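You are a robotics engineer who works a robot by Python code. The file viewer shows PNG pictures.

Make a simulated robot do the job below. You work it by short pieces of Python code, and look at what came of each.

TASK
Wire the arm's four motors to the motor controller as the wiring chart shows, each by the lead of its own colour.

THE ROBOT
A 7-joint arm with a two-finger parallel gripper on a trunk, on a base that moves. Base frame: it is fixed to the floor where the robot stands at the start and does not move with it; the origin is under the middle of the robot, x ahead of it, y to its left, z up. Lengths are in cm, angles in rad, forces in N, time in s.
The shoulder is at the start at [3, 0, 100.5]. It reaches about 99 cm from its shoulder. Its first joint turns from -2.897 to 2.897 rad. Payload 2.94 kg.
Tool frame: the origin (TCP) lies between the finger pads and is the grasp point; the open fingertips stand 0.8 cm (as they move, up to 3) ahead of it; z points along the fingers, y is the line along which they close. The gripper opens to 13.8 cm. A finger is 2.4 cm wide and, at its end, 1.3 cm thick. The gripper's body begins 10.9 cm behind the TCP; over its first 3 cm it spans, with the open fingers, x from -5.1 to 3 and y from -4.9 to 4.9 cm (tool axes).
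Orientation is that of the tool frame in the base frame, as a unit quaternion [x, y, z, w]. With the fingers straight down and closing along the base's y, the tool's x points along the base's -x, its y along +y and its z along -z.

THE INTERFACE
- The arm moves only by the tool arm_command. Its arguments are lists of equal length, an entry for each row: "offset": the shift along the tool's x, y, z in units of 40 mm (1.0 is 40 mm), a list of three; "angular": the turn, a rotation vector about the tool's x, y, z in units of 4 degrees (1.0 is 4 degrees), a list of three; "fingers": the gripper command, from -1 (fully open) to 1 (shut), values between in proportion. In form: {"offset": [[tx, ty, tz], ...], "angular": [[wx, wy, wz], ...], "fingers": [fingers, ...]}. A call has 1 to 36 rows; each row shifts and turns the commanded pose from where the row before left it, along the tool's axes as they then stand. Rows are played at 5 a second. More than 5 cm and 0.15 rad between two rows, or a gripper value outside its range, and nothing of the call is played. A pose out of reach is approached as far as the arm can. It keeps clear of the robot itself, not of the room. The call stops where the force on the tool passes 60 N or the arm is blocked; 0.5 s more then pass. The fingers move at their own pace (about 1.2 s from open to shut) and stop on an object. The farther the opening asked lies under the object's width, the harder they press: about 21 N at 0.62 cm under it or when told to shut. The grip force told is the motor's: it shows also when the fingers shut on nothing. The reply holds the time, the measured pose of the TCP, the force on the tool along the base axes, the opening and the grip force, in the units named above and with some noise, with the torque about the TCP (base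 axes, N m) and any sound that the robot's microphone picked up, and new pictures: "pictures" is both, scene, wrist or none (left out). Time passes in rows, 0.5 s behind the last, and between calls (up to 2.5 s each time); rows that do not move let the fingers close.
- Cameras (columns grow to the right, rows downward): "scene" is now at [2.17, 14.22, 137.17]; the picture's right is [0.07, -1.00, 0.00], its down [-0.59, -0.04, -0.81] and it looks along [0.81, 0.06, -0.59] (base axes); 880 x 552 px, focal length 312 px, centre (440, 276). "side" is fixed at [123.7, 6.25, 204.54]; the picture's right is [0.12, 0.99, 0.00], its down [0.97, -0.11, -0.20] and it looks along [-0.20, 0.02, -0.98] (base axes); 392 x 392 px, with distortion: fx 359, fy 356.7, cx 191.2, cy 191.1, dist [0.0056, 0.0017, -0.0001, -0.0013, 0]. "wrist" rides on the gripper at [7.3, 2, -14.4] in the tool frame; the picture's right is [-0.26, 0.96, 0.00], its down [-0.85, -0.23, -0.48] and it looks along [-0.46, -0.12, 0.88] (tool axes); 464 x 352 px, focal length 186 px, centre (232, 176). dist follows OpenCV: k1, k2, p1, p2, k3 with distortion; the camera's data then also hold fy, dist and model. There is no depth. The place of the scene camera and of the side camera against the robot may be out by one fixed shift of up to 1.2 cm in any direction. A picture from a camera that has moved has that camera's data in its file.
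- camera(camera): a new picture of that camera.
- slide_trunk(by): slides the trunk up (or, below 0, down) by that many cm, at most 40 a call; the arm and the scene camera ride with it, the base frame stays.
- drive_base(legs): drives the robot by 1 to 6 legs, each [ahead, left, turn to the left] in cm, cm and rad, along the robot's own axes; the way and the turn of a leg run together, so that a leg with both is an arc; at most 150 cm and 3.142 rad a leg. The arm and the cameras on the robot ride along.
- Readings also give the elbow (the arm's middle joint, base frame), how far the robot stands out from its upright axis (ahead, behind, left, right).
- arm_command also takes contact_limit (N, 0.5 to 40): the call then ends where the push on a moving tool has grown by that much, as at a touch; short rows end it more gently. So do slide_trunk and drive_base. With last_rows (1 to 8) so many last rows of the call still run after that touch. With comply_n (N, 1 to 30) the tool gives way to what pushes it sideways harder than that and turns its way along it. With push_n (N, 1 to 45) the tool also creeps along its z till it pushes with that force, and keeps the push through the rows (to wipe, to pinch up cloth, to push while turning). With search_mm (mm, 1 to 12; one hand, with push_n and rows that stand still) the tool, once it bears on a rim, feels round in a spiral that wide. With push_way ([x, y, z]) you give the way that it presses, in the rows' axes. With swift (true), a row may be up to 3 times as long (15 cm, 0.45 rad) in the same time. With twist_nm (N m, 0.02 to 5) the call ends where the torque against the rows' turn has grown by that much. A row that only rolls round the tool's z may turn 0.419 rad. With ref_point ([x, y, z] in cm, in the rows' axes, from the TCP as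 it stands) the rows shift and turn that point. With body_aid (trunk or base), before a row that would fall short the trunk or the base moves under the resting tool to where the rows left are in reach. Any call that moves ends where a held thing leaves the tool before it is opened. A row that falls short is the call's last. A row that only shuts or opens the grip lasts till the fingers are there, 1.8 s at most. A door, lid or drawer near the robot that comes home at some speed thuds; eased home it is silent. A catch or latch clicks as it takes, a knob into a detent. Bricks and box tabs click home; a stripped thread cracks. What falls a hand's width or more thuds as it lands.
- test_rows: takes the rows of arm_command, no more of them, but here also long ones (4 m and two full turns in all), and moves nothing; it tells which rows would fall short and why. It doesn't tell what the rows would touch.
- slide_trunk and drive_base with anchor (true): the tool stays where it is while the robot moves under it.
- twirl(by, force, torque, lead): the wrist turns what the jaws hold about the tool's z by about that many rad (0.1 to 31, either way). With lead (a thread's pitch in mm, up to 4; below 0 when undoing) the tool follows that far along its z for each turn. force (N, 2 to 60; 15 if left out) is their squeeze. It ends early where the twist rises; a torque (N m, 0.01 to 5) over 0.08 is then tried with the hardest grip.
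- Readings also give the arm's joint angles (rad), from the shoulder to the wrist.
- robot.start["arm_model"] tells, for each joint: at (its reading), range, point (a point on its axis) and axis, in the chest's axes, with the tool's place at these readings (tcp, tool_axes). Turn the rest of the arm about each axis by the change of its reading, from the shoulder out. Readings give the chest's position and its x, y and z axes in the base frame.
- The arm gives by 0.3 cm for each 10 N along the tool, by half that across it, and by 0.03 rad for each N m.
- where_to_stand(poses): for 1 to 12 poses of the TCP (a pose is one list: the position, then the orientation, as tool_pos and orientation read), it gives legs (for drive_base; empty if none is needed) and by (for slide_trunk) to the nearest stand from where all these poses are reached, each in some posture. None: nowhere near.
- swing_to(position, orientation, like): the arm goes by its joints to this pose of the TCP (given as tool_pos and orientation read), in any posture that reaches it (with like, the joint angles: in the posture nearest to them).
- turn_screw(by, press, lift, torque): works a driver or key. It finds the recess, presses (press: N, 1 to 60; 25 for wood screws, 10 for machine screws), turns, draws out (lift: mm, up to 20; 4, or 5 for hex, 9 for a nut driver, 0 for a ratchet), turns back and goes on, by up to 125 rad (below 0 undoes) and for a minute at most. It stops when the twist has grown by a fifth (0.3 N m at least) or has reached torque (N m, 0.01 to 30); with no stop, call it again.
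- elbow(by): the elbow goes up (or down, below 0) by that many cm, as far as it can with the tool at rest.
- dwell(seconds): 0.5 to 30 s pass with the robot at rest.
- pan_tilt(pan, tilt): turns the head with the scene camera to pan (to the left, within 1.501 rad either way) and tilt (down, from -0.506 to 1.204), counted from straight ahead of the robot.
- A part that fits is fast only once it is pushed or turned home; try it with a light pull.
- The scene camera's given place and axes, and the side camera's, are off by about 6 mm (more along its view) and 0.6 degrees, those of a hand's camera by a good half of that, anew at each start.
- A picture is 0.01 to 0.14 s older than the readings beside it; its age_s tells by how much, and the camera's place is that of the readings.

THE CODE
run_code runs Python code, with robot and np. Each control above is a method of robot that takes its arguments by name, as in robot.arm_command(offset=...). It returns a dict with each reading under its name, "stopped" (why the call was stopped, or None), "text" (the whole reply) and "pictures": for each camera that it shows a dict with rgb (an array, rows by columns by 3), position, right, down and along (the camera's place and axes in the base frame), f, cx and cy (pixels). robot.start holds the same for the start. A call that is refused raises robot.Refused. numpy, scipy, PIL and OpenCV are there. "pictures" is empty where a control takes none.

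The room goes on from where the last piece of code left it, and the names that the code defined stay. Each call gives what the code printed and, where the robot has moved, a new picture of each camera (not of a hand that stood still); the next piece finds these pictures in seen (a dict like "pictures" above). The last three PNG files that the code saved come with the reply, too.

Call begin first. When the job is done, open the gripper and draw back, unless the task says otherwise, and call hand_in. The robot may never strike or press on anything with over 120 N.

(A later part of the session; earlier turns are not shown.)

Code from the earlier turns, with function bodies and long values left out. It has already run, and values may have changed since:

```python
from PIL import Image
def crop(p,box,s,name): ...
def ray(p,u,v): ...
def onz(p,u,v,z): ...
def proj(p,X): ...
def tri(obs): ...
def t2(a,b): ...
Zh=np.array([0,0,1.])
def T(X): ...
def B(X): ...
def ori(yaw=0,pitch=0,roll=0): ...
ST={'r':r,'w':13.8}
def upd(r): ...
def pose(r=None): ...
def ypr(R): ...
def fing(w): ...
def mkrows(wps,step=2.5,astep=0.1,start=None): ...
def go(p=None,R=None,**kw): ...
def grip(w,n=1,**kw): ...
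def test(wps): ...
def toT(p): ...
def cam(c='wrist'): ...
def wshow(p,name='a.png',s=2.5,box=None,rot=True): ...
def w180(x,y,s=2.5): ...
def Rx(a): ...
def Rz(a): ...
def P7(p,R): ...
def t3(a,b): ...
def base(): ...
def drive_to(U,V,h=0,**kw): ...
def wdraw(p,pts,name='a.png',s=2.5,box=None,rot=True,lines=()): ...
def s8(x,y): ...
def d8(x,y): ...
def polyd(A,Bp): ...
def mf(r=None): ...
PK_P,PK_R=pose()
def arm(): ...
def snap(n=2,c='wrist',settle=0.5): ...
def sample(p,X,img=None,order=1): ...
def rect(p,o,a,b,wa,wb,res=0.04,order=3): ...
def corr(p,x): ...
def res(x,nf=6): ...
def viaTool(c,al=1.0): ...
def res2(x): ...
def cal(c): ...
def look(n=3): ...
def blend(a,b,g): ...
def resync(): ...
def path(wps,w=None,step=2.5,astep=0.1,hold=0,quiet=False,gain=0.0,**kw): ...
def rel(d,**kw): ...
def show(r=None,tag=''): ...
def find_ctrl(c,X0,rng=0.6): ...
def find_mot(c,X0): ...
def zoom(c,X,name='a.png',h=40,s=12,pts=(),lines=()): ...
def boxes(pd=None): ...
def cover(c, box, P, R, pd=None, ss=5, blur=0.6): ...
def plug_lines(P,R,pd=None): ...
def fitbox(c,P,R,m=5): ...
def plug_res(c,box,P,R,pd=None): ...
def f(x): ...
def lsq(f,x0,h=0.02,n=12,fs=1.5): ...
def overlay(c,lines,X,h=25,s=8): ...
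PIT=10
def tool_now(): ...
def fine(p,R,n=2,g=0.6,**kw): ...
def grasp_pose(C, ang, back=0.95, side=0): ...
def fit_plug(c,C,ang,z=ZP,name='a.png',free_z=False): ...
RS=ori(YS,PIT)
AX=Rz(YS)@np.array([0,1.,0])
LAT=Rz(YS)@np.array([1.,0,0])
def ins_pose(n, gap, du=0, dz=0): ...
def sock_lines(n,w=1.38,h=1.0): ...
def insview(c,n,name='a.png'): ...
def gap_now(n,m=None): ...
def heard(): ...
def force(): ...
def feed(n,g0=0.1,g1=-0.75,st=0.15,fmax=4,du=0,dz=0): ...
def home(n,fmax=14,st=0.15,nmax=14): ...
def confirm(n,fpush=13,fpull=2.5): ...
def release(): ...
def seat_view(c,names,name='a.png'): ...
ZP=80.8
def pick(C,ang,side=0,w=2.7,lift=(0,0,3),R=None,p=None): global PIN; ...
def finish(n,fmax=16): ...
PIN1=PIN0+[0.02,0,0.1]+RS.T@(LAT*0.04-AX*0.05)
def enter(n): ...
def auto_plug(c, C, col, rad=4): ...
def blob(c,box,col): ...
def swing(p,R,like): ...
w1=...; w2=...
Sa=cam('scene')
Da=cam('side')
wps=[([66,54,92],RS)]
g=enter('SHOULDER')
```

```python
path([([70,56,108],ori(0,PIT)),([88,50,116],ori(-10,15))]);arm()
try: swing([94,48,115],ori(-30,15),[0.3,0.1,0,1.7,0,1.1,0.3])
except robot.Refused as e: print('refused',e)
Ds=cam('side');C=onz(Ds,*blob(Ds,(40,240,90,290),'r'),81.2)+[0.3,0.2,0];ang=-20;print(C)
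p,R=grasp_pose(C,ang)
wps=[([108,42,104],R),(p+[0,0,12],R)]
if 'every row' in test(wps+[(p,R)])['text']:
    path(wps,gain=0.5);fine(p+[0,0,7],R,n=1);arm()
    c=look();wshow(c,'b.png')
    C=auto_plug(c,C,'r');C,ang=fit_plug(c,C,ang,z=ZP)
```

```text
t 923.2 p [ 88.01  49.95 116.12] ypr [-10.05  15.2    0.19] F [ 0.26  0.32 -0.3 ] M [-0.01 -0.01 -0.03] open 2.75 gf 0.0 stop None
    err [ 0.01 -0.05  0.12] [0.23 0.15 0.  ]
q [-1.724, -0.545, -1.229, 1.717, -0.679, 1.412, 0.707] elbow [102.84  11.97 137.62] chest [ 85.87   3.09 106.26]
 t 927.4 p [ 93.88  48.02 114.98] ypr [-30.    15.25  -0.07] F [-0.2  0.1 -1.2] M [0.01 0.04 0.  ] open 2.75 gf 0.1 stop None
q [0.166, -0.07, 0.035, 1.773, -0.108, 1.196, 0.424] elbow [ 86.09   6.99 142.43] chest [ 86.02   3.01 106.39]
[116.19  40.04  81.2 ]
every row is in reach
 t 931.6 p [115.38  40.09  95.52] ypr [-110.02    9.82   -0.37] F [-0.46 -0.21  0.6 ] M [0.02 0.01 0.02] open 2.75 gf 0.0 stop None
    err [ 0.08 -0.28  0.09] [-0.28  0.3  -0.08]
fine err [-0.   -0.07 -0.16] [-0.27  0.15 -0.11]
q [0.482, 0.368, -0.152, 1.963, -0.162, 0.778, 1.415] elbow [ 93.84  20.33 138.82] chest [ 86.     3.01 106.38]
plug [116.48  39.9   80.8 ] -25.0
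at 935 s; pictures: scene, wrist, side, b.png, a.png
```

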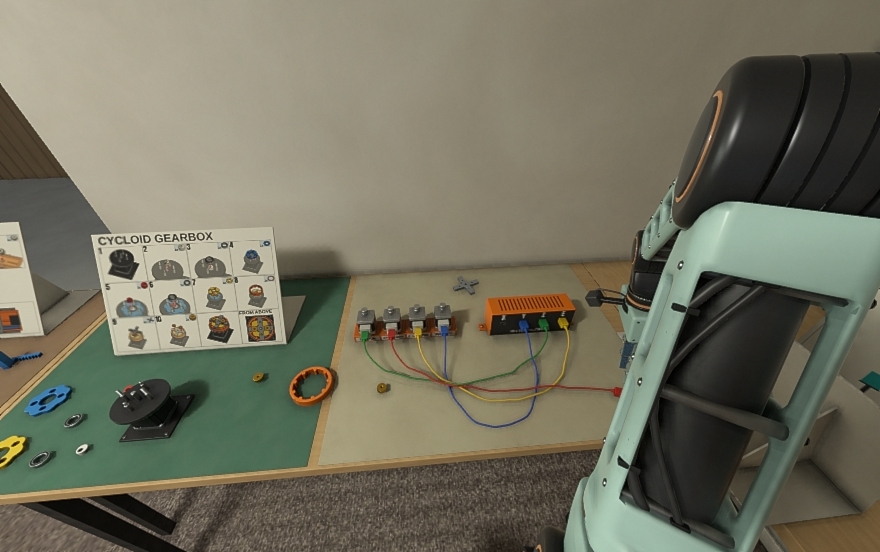

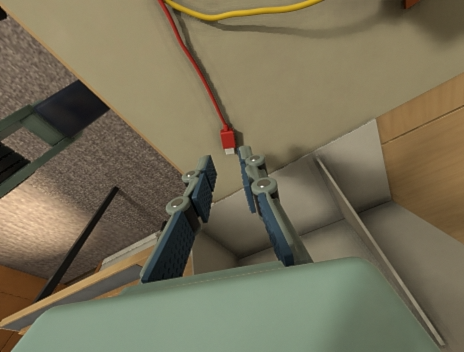

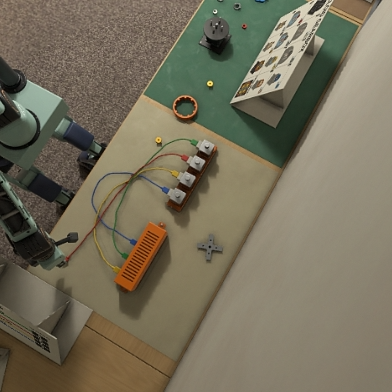

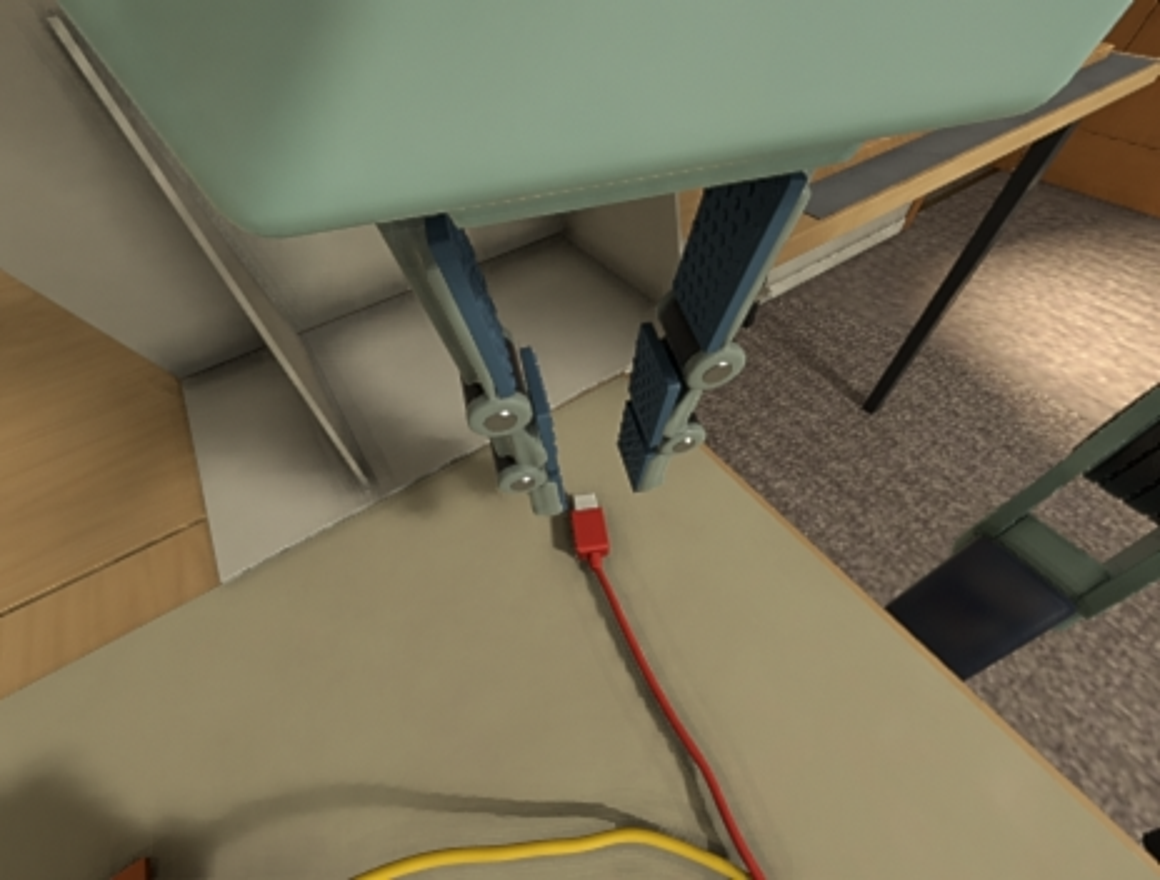

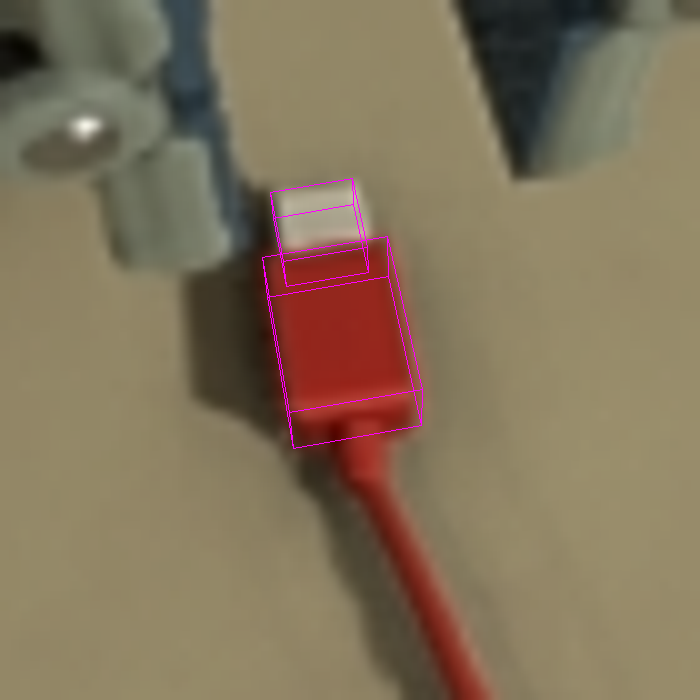

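```python
h=pick(C,ang-1,lift=(-1.5,0.5,3.5))
if h is not None and 1.6<ST['r']['opening']<1.8:
    PIN=PIN1.copy()
    path([([107,45,95],ori(-80,PIT)),([98,51,96],ori(-40,PIT)),([94.5,54.3,92],RS)],step=0.8,astep=0.06)
    fine(ins_pose('X',1.2),RS,n=2,step=0.5,contact_limit=5)
    arm()
    c=look();insview(c,'X','b.png')
```

```text
fine err [ 0.11 -0.01 -0.07] [ 0.04 -0.01 -0.1 ]
fine err [-0.03 -0.03 -0.  ] [ 0.08 -0.09 -0.11]
 t 943.4 p [115.61  40.21  83.48] ypr [-116.14    9.88    0.06] Fm [-0.16  0.03  0.01] M [ 0.01  0.01 -0.01] open 1.93 gf 0.1 stop None
 t 944.6 p [115.61  40.21  83.48] ypr [-116.14    9.88    0.06] Fm [-0.08 -0.04  0.38] M [0.02 0.   0.  ] open 1.72 gf 20.9 stop None
tool at grasp [115.6   40.29  83.43]
 t 946.9 p [114.1   40.6   86.91] ypr [-116.14    9.98    0.12] F [0.6  1.05 0.1 ] M [ 0.03 -0.02  0.  ] open 1.72 gf 20.5 stop None
    err [-0.02 -0.21 -0.02] [ 0.11 -0.03 -0.15]
 t 956.2 p [94.52 54.21 92.01] ypr [-1.   10.42 -0.19] F [ 0.42 -0.07 -0.9 ] M [ 0.01 -0.    0.  ] open 1.72 gf 20.8 stop None
    err [ 0.02 -0.09  0.01] [ 0.42 -0.2  -0.28]
fine err [-0.04  0.05 -0.03] [-0.16 -0.07  0.19]
q [0.431, 0.463, 0.295, 1.936, -0.185, 0.597, -0.019] elbow [ 92.79  23.99 137.06] chest [ 86.     3.01 106.36]
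at 962 s; pictures: scene, wrist, side, a.png, b.png
```

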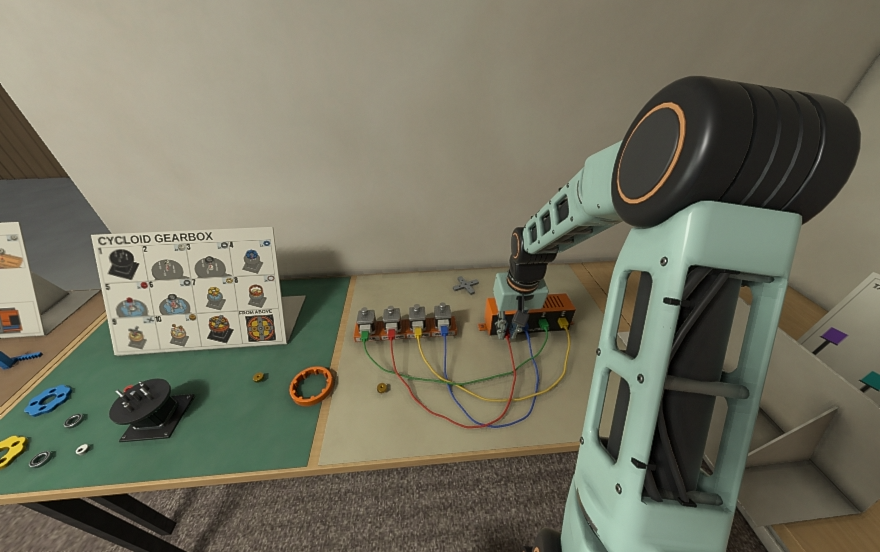

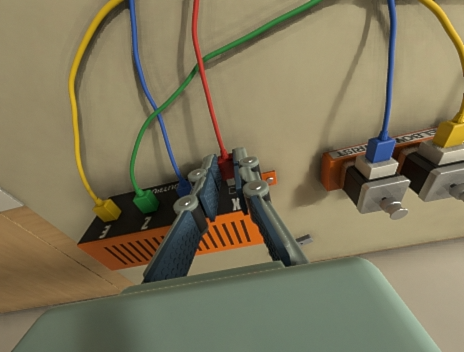

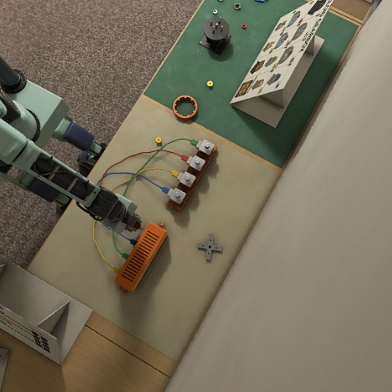

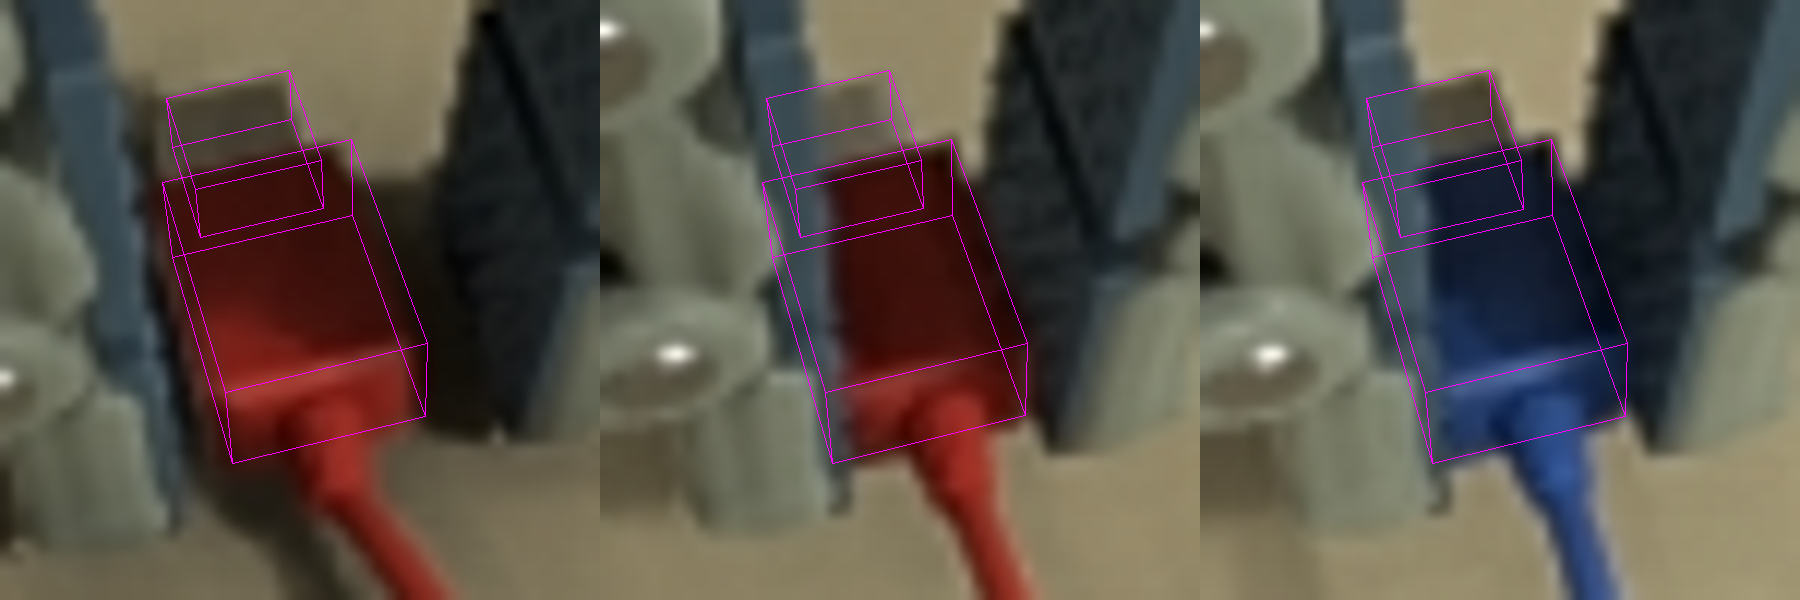

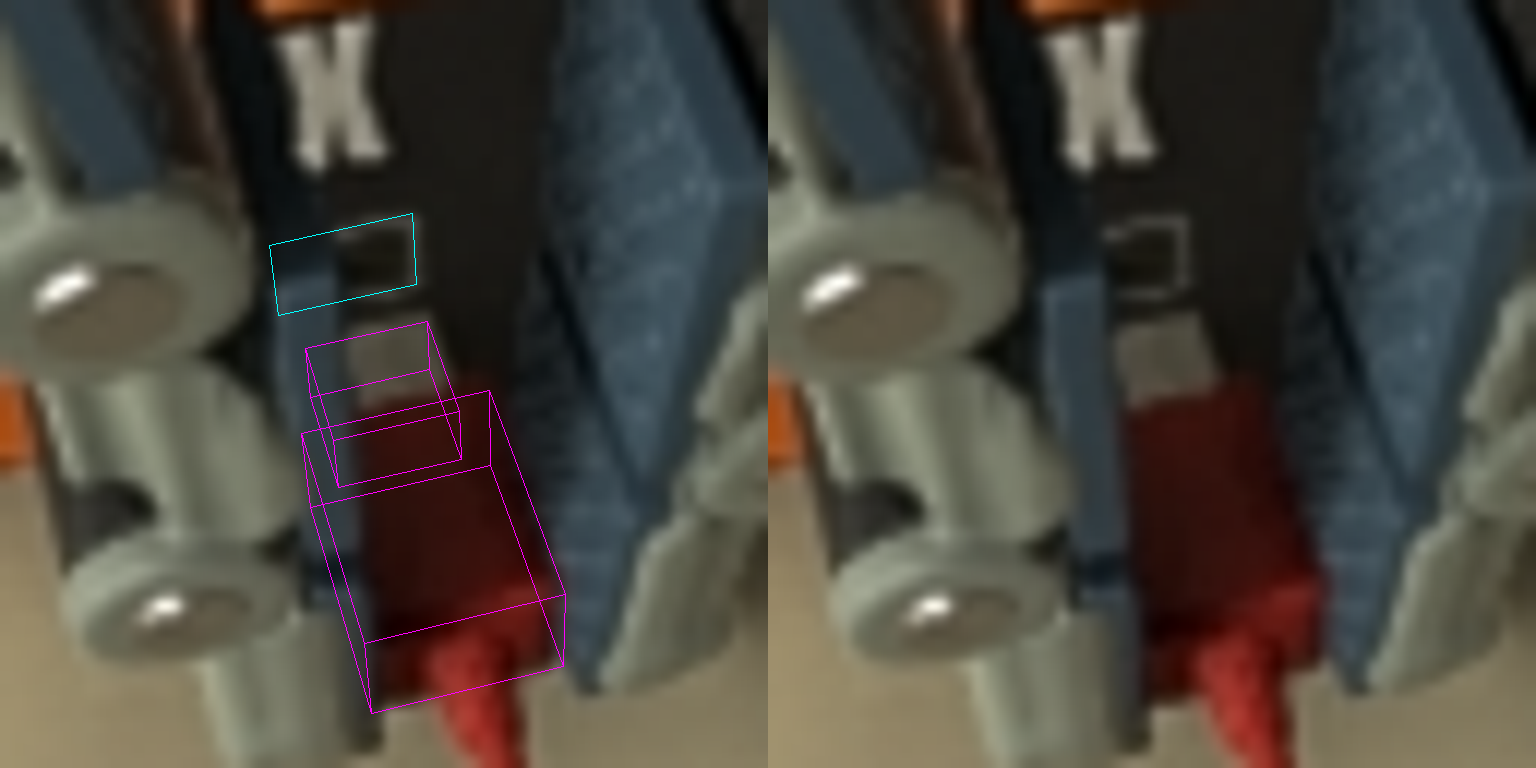

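```python
PIN=PIN1+RS.T@(AX*0.05+Zh*0.06-LAT*0.04)
g=enter('X')
if g[1]<-0.18: finish('X')
```

```text
fine err [-0.04 -0.12 -0.15] [-0.14  0.35 -0.26]
[-0.04  0.63 -0.15]
0.25 [-0.17  0.22 -0.08] [ 0.02 -0.2   0.01] [-0.04 -0.01 -0.02] 1.72 []
0.1 [-0.04  0.17 -0.26] [-0.05  0.36 -0.56] [-0.02 -0.01  0.  ] 1.72 []
-0.05 [-0.1   0.08 -0.13] [ 0.18  0.11 -0.07] [-0.03  0.03 -0.01] 1.72 []
-0.2 [ 0.05 -0.09 -0.07] [-0.21 -0.83  1.49] [ 0.01 -0.    0.02] 1.72 []
-0.35 [ 0.05 -0.13 -0.08] [ 0.11 -1.8   1.74] [-0.06  0.02  0.  ] 1.72 []
-0.5 [-0.04 -0.22 -0.27] [-0.49 -3.62  2.5 ] [-0.    0.02  0.03] 1.72 []
[ 0.   -0.27 -0.17]
0 [ 0.06 -0.51 -0.08] [ 0.24 -3.93  2.93] [-0.01 -0.03 -0.01] 1.72 []
1 [ 0.09 -0.55 -0.07] [-0.16 -5.43  1.59] [-0.08  0.02  0.  ] 1.72 []
2 [ 0.   -0.55 -0.15] [ 0.65 -6.02  1.19] [-0.1  -0.01  0.  ] 1.72 []
3 [ 0.01 -0.6  -0.15] [ 0.4  -7.76  1.25] [-0.15  0.02 -0.03] 1.72 []
4 [-0.02 -0.72 -0.13] [-1.1  -9.12  1.92] [-0.2   0.    0.04] 1.72 []
5 [-0.02 -0.76 -0.13] [  0.06 -10.86  -0.19] [-0.28  0.02 -0.01] 1.72 []
6 [ 0.06 -0.95 -0.08] [-0.67 -9.24 -0.38] [-0.27  0.03  0.03] 1.72 []
7 [ 0.1  -1.1  -0.02] [ 0.17 -9.03 -0.41] [-0.24 -0.01  0.  ] 1.72 ['heard: snap']
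push [ 0.1  -1.1  -0.02] [ 0.17 -9.71 -0.51] []
push [ 0.1  -1.12 -0.01] [  0.05 -13.55   0.9 ] []
pull [ 0.09 -1.11 -0.01] [  0.32 -10.21   1.39] []
pull [ 0.1  -1.13  0.01] [ 0.85 -5.64 -1.04] []
pull [ 0.09 -1.12  0.01] [ 1.1  -5.61 -0.94] []
pull [ 0.1  -1.12 -0.  ] [-0.56 -3.83 -0.9 ] []
pull [ 0.1  -1.12  0.  ] [-0.46 -2.97 -0.32] []
pull [ 0.1  -1.12  0.01] [ 1.82 -0.77 -2.94] []
pull [ 0.1  -1.12 -0.  ] [ 0.9  -0.58 -0.62] []
pull [ 0.1  -1.12  0.  ] [ 0.49  2.11 -0.25] []
pull [ 0.09 -1.12  0.01] [ 0.54  4.61 -0.19] []
rest [ 0.09 -1.12  0.01] [-1.87  0.98  0.19]
 t 989.9 p [94.61 57.42 87.25] ypr [-0.95 10.21  0.42] Fm [-0.51  0.11 -0.03] M [0.01 0.01 0.01] open 2.74 gf 0.0 stop None
at 993 s; pictures: scene, wrist, side, b.png, a.png
```

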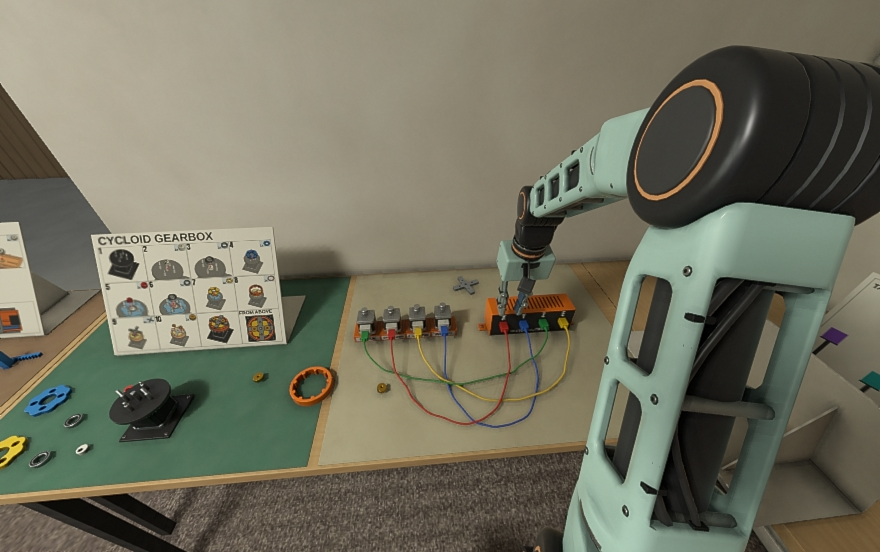

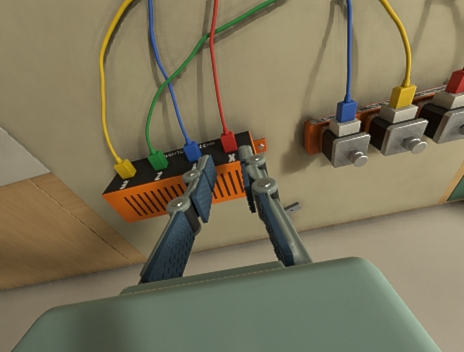

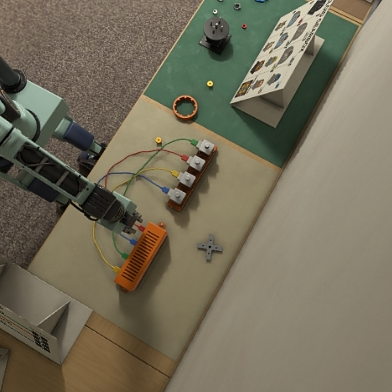

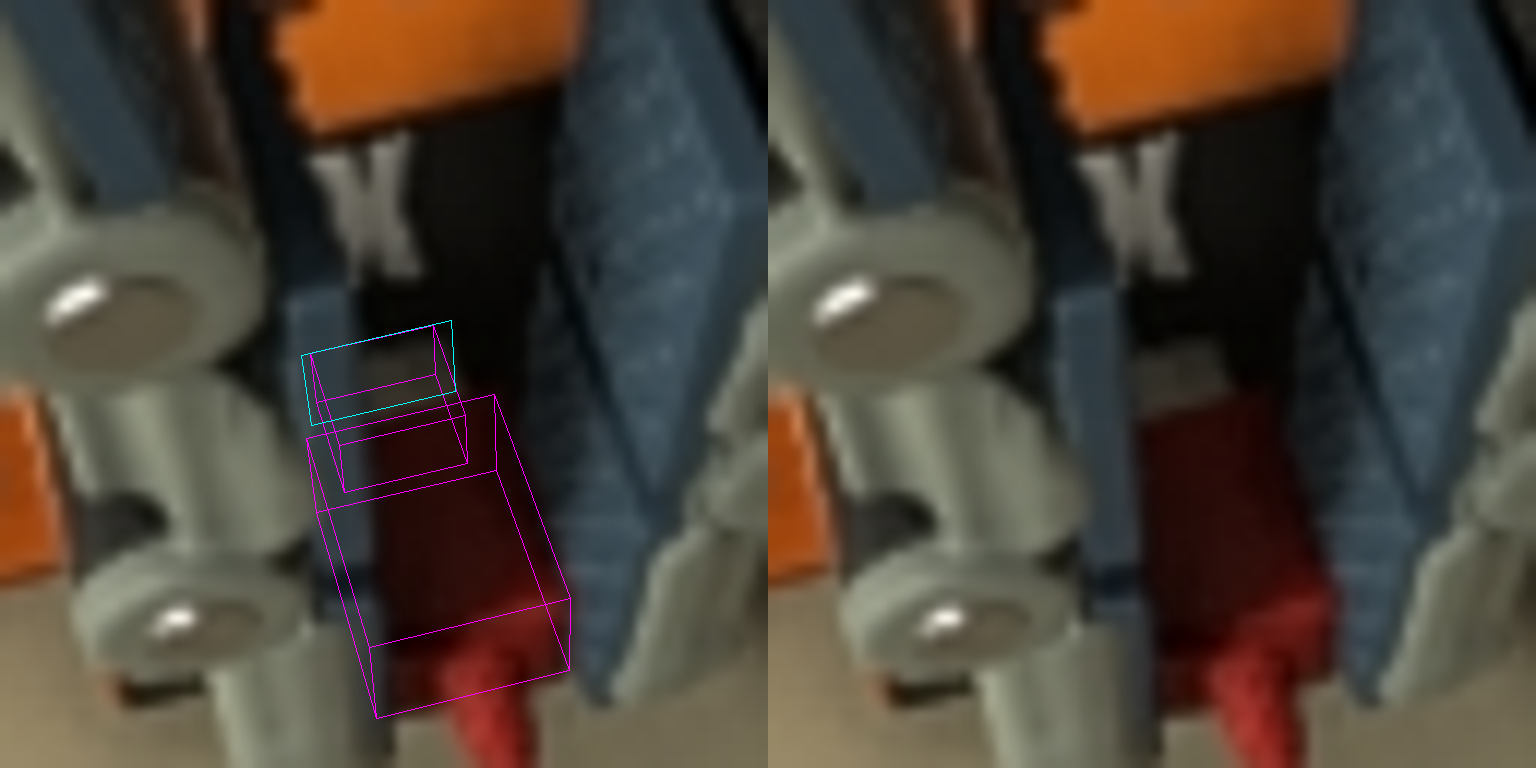

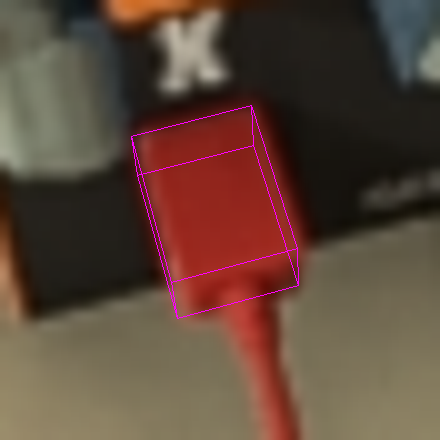

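```python
go([102,60,95],ori(0,25),w=13.8,quiet=True);K1=look()
go([85,58,97],ori(0,20),quiet=True)
go([70,61,96],ori(0,25),quiet=True);K2=look()
ims=[np.rot90(k['rgb'][0:200,70:390],2) for k in (K1,K2)]
Image.fromarray(np.vstack(ims)).resize((320*4,400*4),Image.BICUBIC).save('a.png')
path([([90,52,112],ori(0,10))],w=6,quiet=True)
r=upd(robot.slide_trunk(by=9));r=drive_to(90,8.5);resync();arm()
r=upd(robot.pan_tilt(pan=-0.6,tilt=0.75))
print(PK_P,ypr(PK_R))
test([([112,44,118],ori(0,0)),(PK_P-12*PK_R[:,2],PK_R),(PK_P,PK_R)])
```

```text
t 1004.5 p [ 94.32  57.23 120.61] ypr [-0.18 10.16  0.51] F [-0.1  0.3  0.6] M [-0.01  0.05 -0.01] open 5.94 gf 0.0 stop None
base [90.24  8.93  0.  ] [-37.3, 8.1]
q [0.354, 0.082, 0.262, 1.684, 0.002, 1.203, -0.089] elbow [ 91.44  17.62 150.65] chest [ 89.96   8.46 115.34]
[132.24  36.11 102.67] [ -0.16  -0.35 -30.11]
every row is in reach
at 1006 s; pictures: scene, wrist, side, a.png
```

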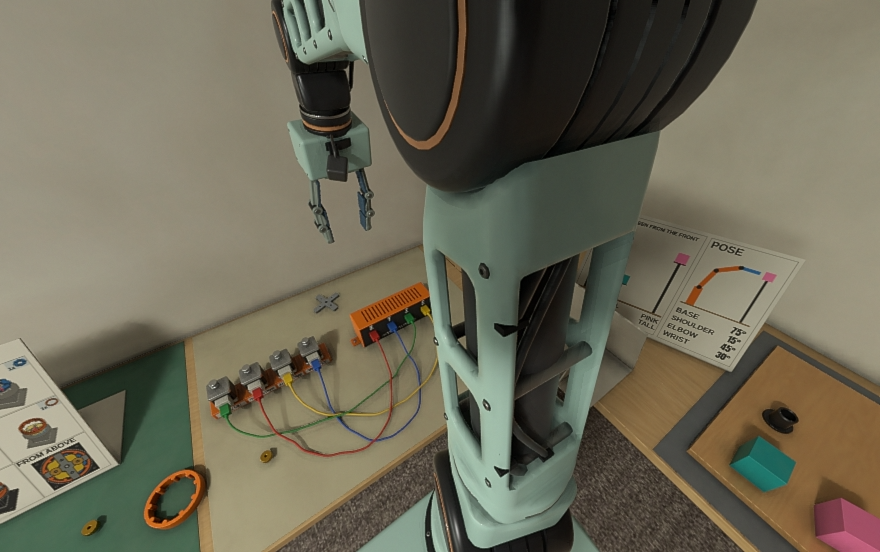

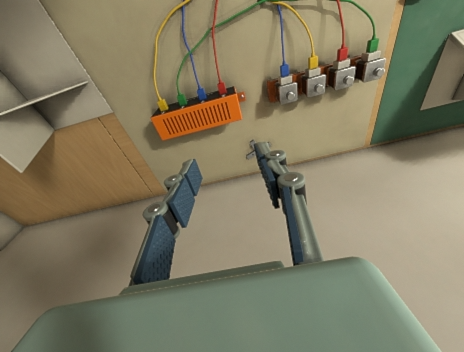

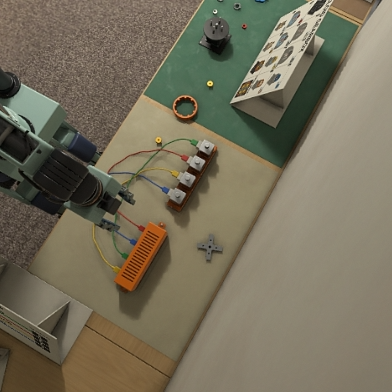

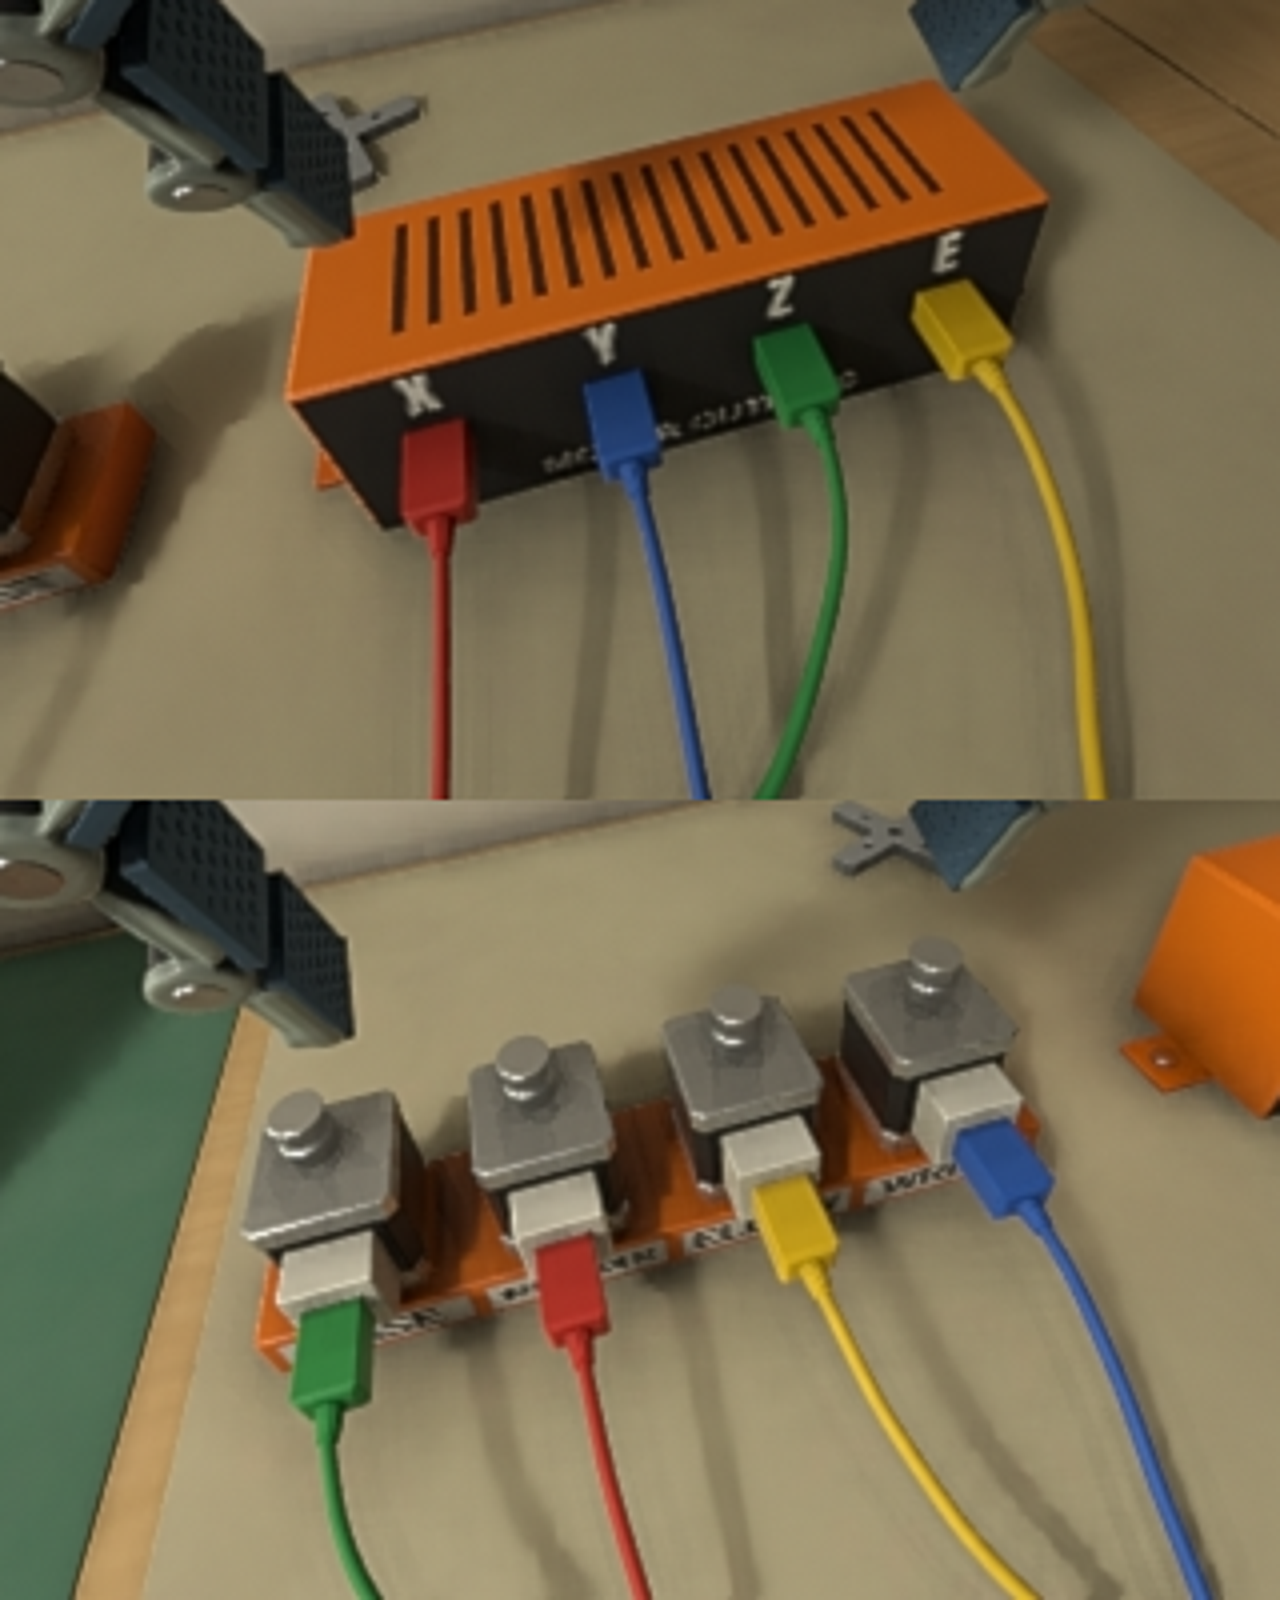

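```python
RK=Rz(90)@Rx(-29.9)@ori(-90,0);PKc=np.array([132.3,36.15,102.65])
path([([112,44,119],ori(0,0)),(PKc-12*RK[:,2],RK)],step=1.5,gain=0.5)
fine(PKc-11.5*RK[:,2],RK,n=1);arm()
c=look();topk=PKc-4.5*RK[:,2]
wdraw(c,[topk,pose()[0]],lines=[(topk+[0,-12,0],topk+[0,21,0])])
```

```text
t 1011.7 p [126.25  36.18 113.39] ypr [  0.03  -0.03 -29.9 ] F [ 0.38  0.15 -0.7 ] M [ 0.03  0.01 -0.01] open 5.94 gf 0.0 stop None
    err [-0.07  0.03  0.34] [-0.03  0.    0.03]
fine err [-0.04  0.03  0.06] [-0.05 -0.03  0.01]
q [0.679, -0.038, -0.07, 2.152, -0.578, 0.744, -0.37] elbow [ 91.73  12.65 151.48] chest [ 89.98   8.47 115.34]
at 1014 s; pictures: scene, wrist, side, a.png
```

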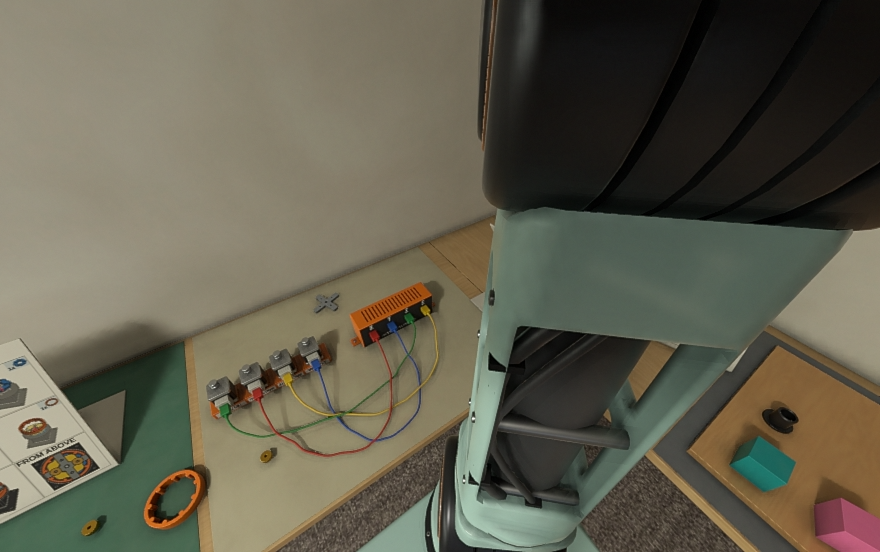

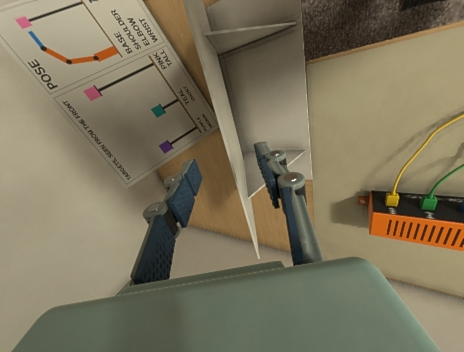

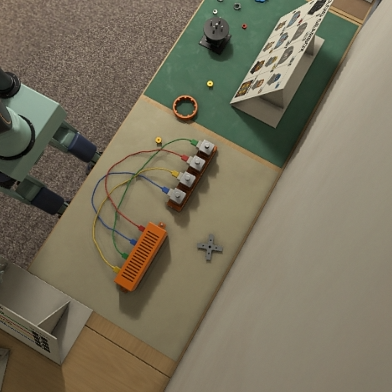

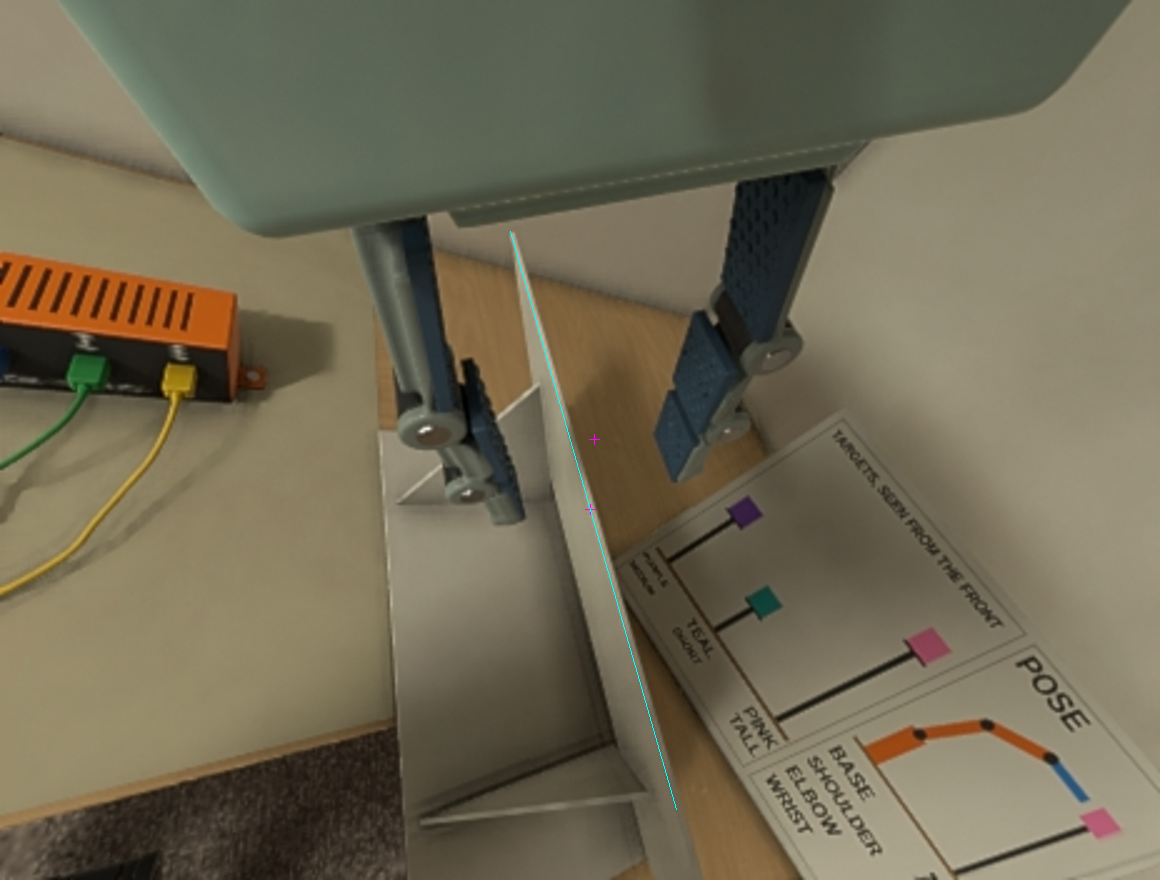

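```python
go(PKc,RK,step=1.0,contact_limit=5)
if not ST['r']['stopped']:
    grip(2.0,n=3);grip(0,n=6)
    Wa=look();G_P,G_R=Wa['tool'];print(G_P,ypr(G_R))
    rel([0,0,0.95],step=0.3);r=upd(robot.dwell(seconds=2));show()
    Wb=look()
    RC=Rx(-29.9)@ori(-90,0);zc=PKc[2]+0.95
    if mf()[2]<-2 if 'mean force' in ST['r'] else True:
        path([([130.5,39,zc],Rz(75)@RC),([125,43.5,zc],Rz(45)@RC)],step=0.6,astep=0.03,hold=3,contact_limit=6);arm()
    Wc=look()
    im=np.hstack([W['rgb'][:260,150:350] for W in (Wa,Wb,Wc)]);Image.fromarray(im).resize((600*3,260*3),Image.BICUBIC).save('a.png')
```

```text
t 1019.0 p [132.32  36.19 102.68] ypr [  0.03  -0.03 -29.9 ] F [-0.22 -0.04  0.2 ] M [-0.02  0.01  0.02] open 5.94 gf 0.0 stop None
    err [0.02 0.04 0.03] [-0.03  0.    0.03]
 t 1020.2 p [132.31  36.18 102.7 ] ypr [  0.03  -0.03 -29.9 ] Fm [ 0.19 -0.22 -0.08] M [0.   0.   0.03] open 1.95 gf 0.0 stop None
 t 1022.0 p [132.32  36.18 102.7 ] ypr [  0.03  -0.03 -29.9 ] Fm [ 0.11  0.08 -0.11] M [ 0.02 -0.01 -0.02] open 0.27 gf 17.8 stop None
[132.26  36.18 102.67] [  0.03  -0.05 -29.95]
 t 1023.9 p [132.31  36.23 103.59] ypr [  0.05   0.02 -29.8 ] F [ 0.57 -0.45 -1.3 ] M [-0.02  0.1  -0.01] open 0.27 gf 18.2 stop None
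    err [ 0.01  0.08 -0.01] [0.02 0.1  0.05]
 t 1025.9 p [132.31  36.23 103.58] ypr [  0.05   0.02 -29.8 ] Fm [-0.   -0.3  -2.95] M [0.01 0.14 0.02] open 0.27 gf 18.0 stop None
 t 1032.6 p [124.96  43.44 103.57] ypr [-44.9   -0.16 -29.73] Fm [-0.03 -0.49 -2.36] M [0.09 0.08 0.01] open 0.27 gf 18.2 stop None
    err [-0.04 -0.06 -0.03] [0.01 0.23 0.1 ]
q [0.461, 0.463, -0.115, 1.773, -0.517, 1.093, 0.504] elbow [ 99.03  28.26 145.98] chest [ 89.99   8.48 115.32]
at 1033 s; pictures: scene, wrist, side, a.png
```

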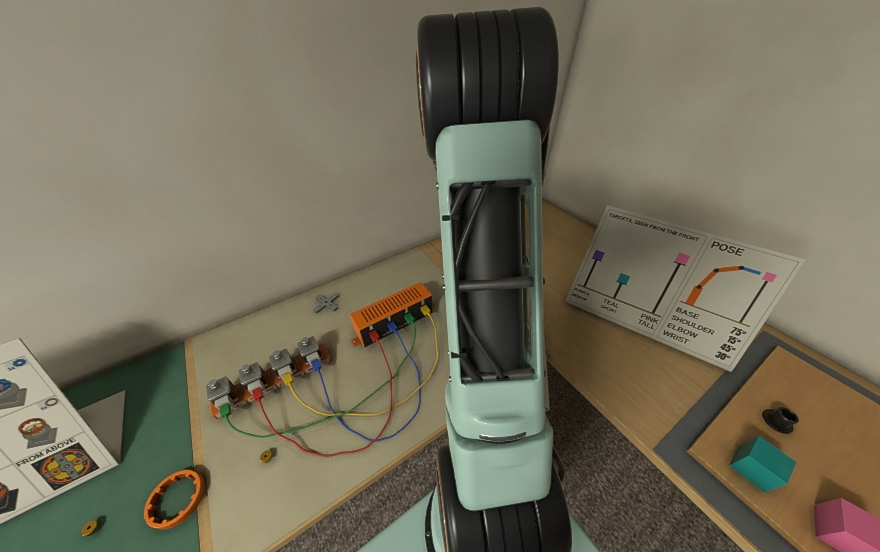

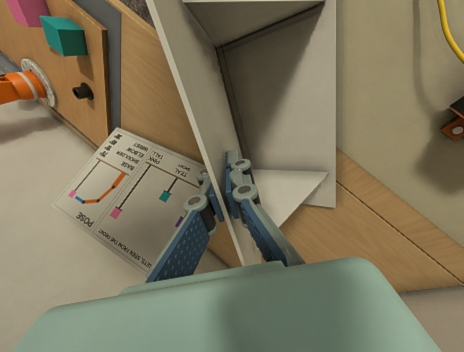

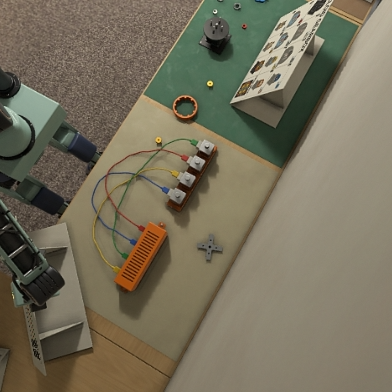

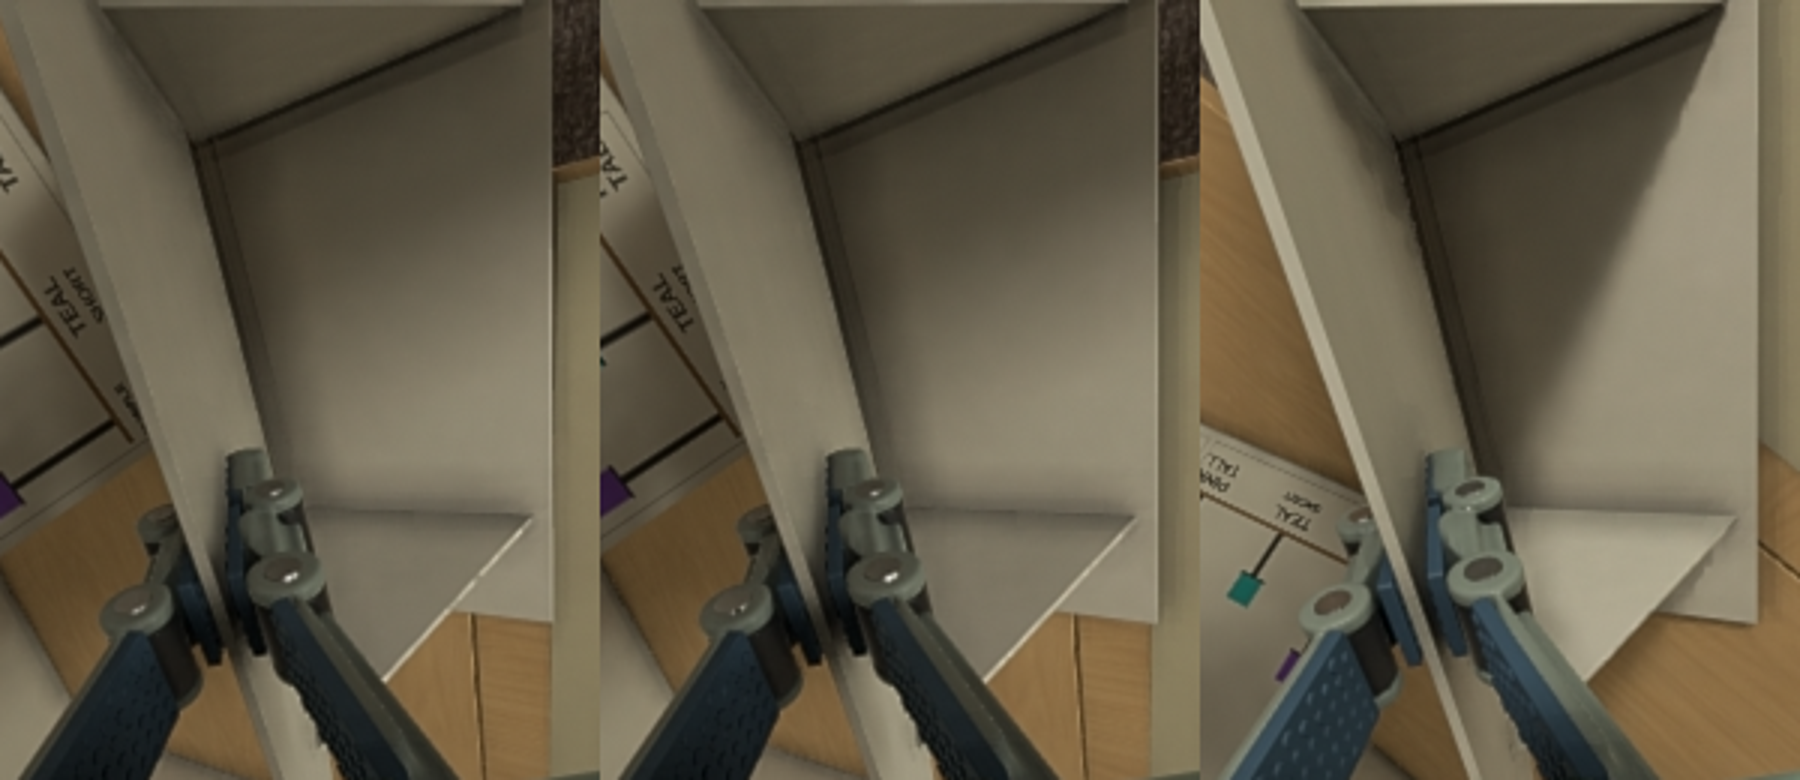

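```python
def card(Fu,Fv,h,yaw,tilt):
    M=Rz(yaw)@Rx(tilt)
    return np.array([Fu,Fv,80.27+h])+M@np.array([0,12.9,22.55]),M@RC
wps=[card(134.1,34.4,1.7,45,10),card(128,32.7,1.7,26,10),card(121.8,32.8,1.7,8,10),card(114,34.2,1.7,0,10),card(97.7,34.2,1.7,0,10)]
if 'every row' in test(wps)['text']:
    path(wps[:3],step=0.5,astep=0.025,hold=3,contact_limit=5);arm()
    Wd=look();wshow(Wd,'a.png')
```

```text
every row is in reach
 t 1041.7 p [120.63  41.48 106.4 ] ypr [-81.85  -0.09 -19.72] Fm [ 0.19  0.08 -2.97] M [ 0.04 -0.01  0.01] open 0.27 gf 18.4 stop None
    err [ 0.06 -0.02 -0.02] [0.16 0.12 0.15]
q [0.511, 0.403, -0.169, 1.714, -0.19, 1.274, 0.833] elbow [ 98.72  25.99 147.12] chest [ 89.99   8.49 115.32]
at 1042 s; pictures: scene, wrist, side, a.png
```

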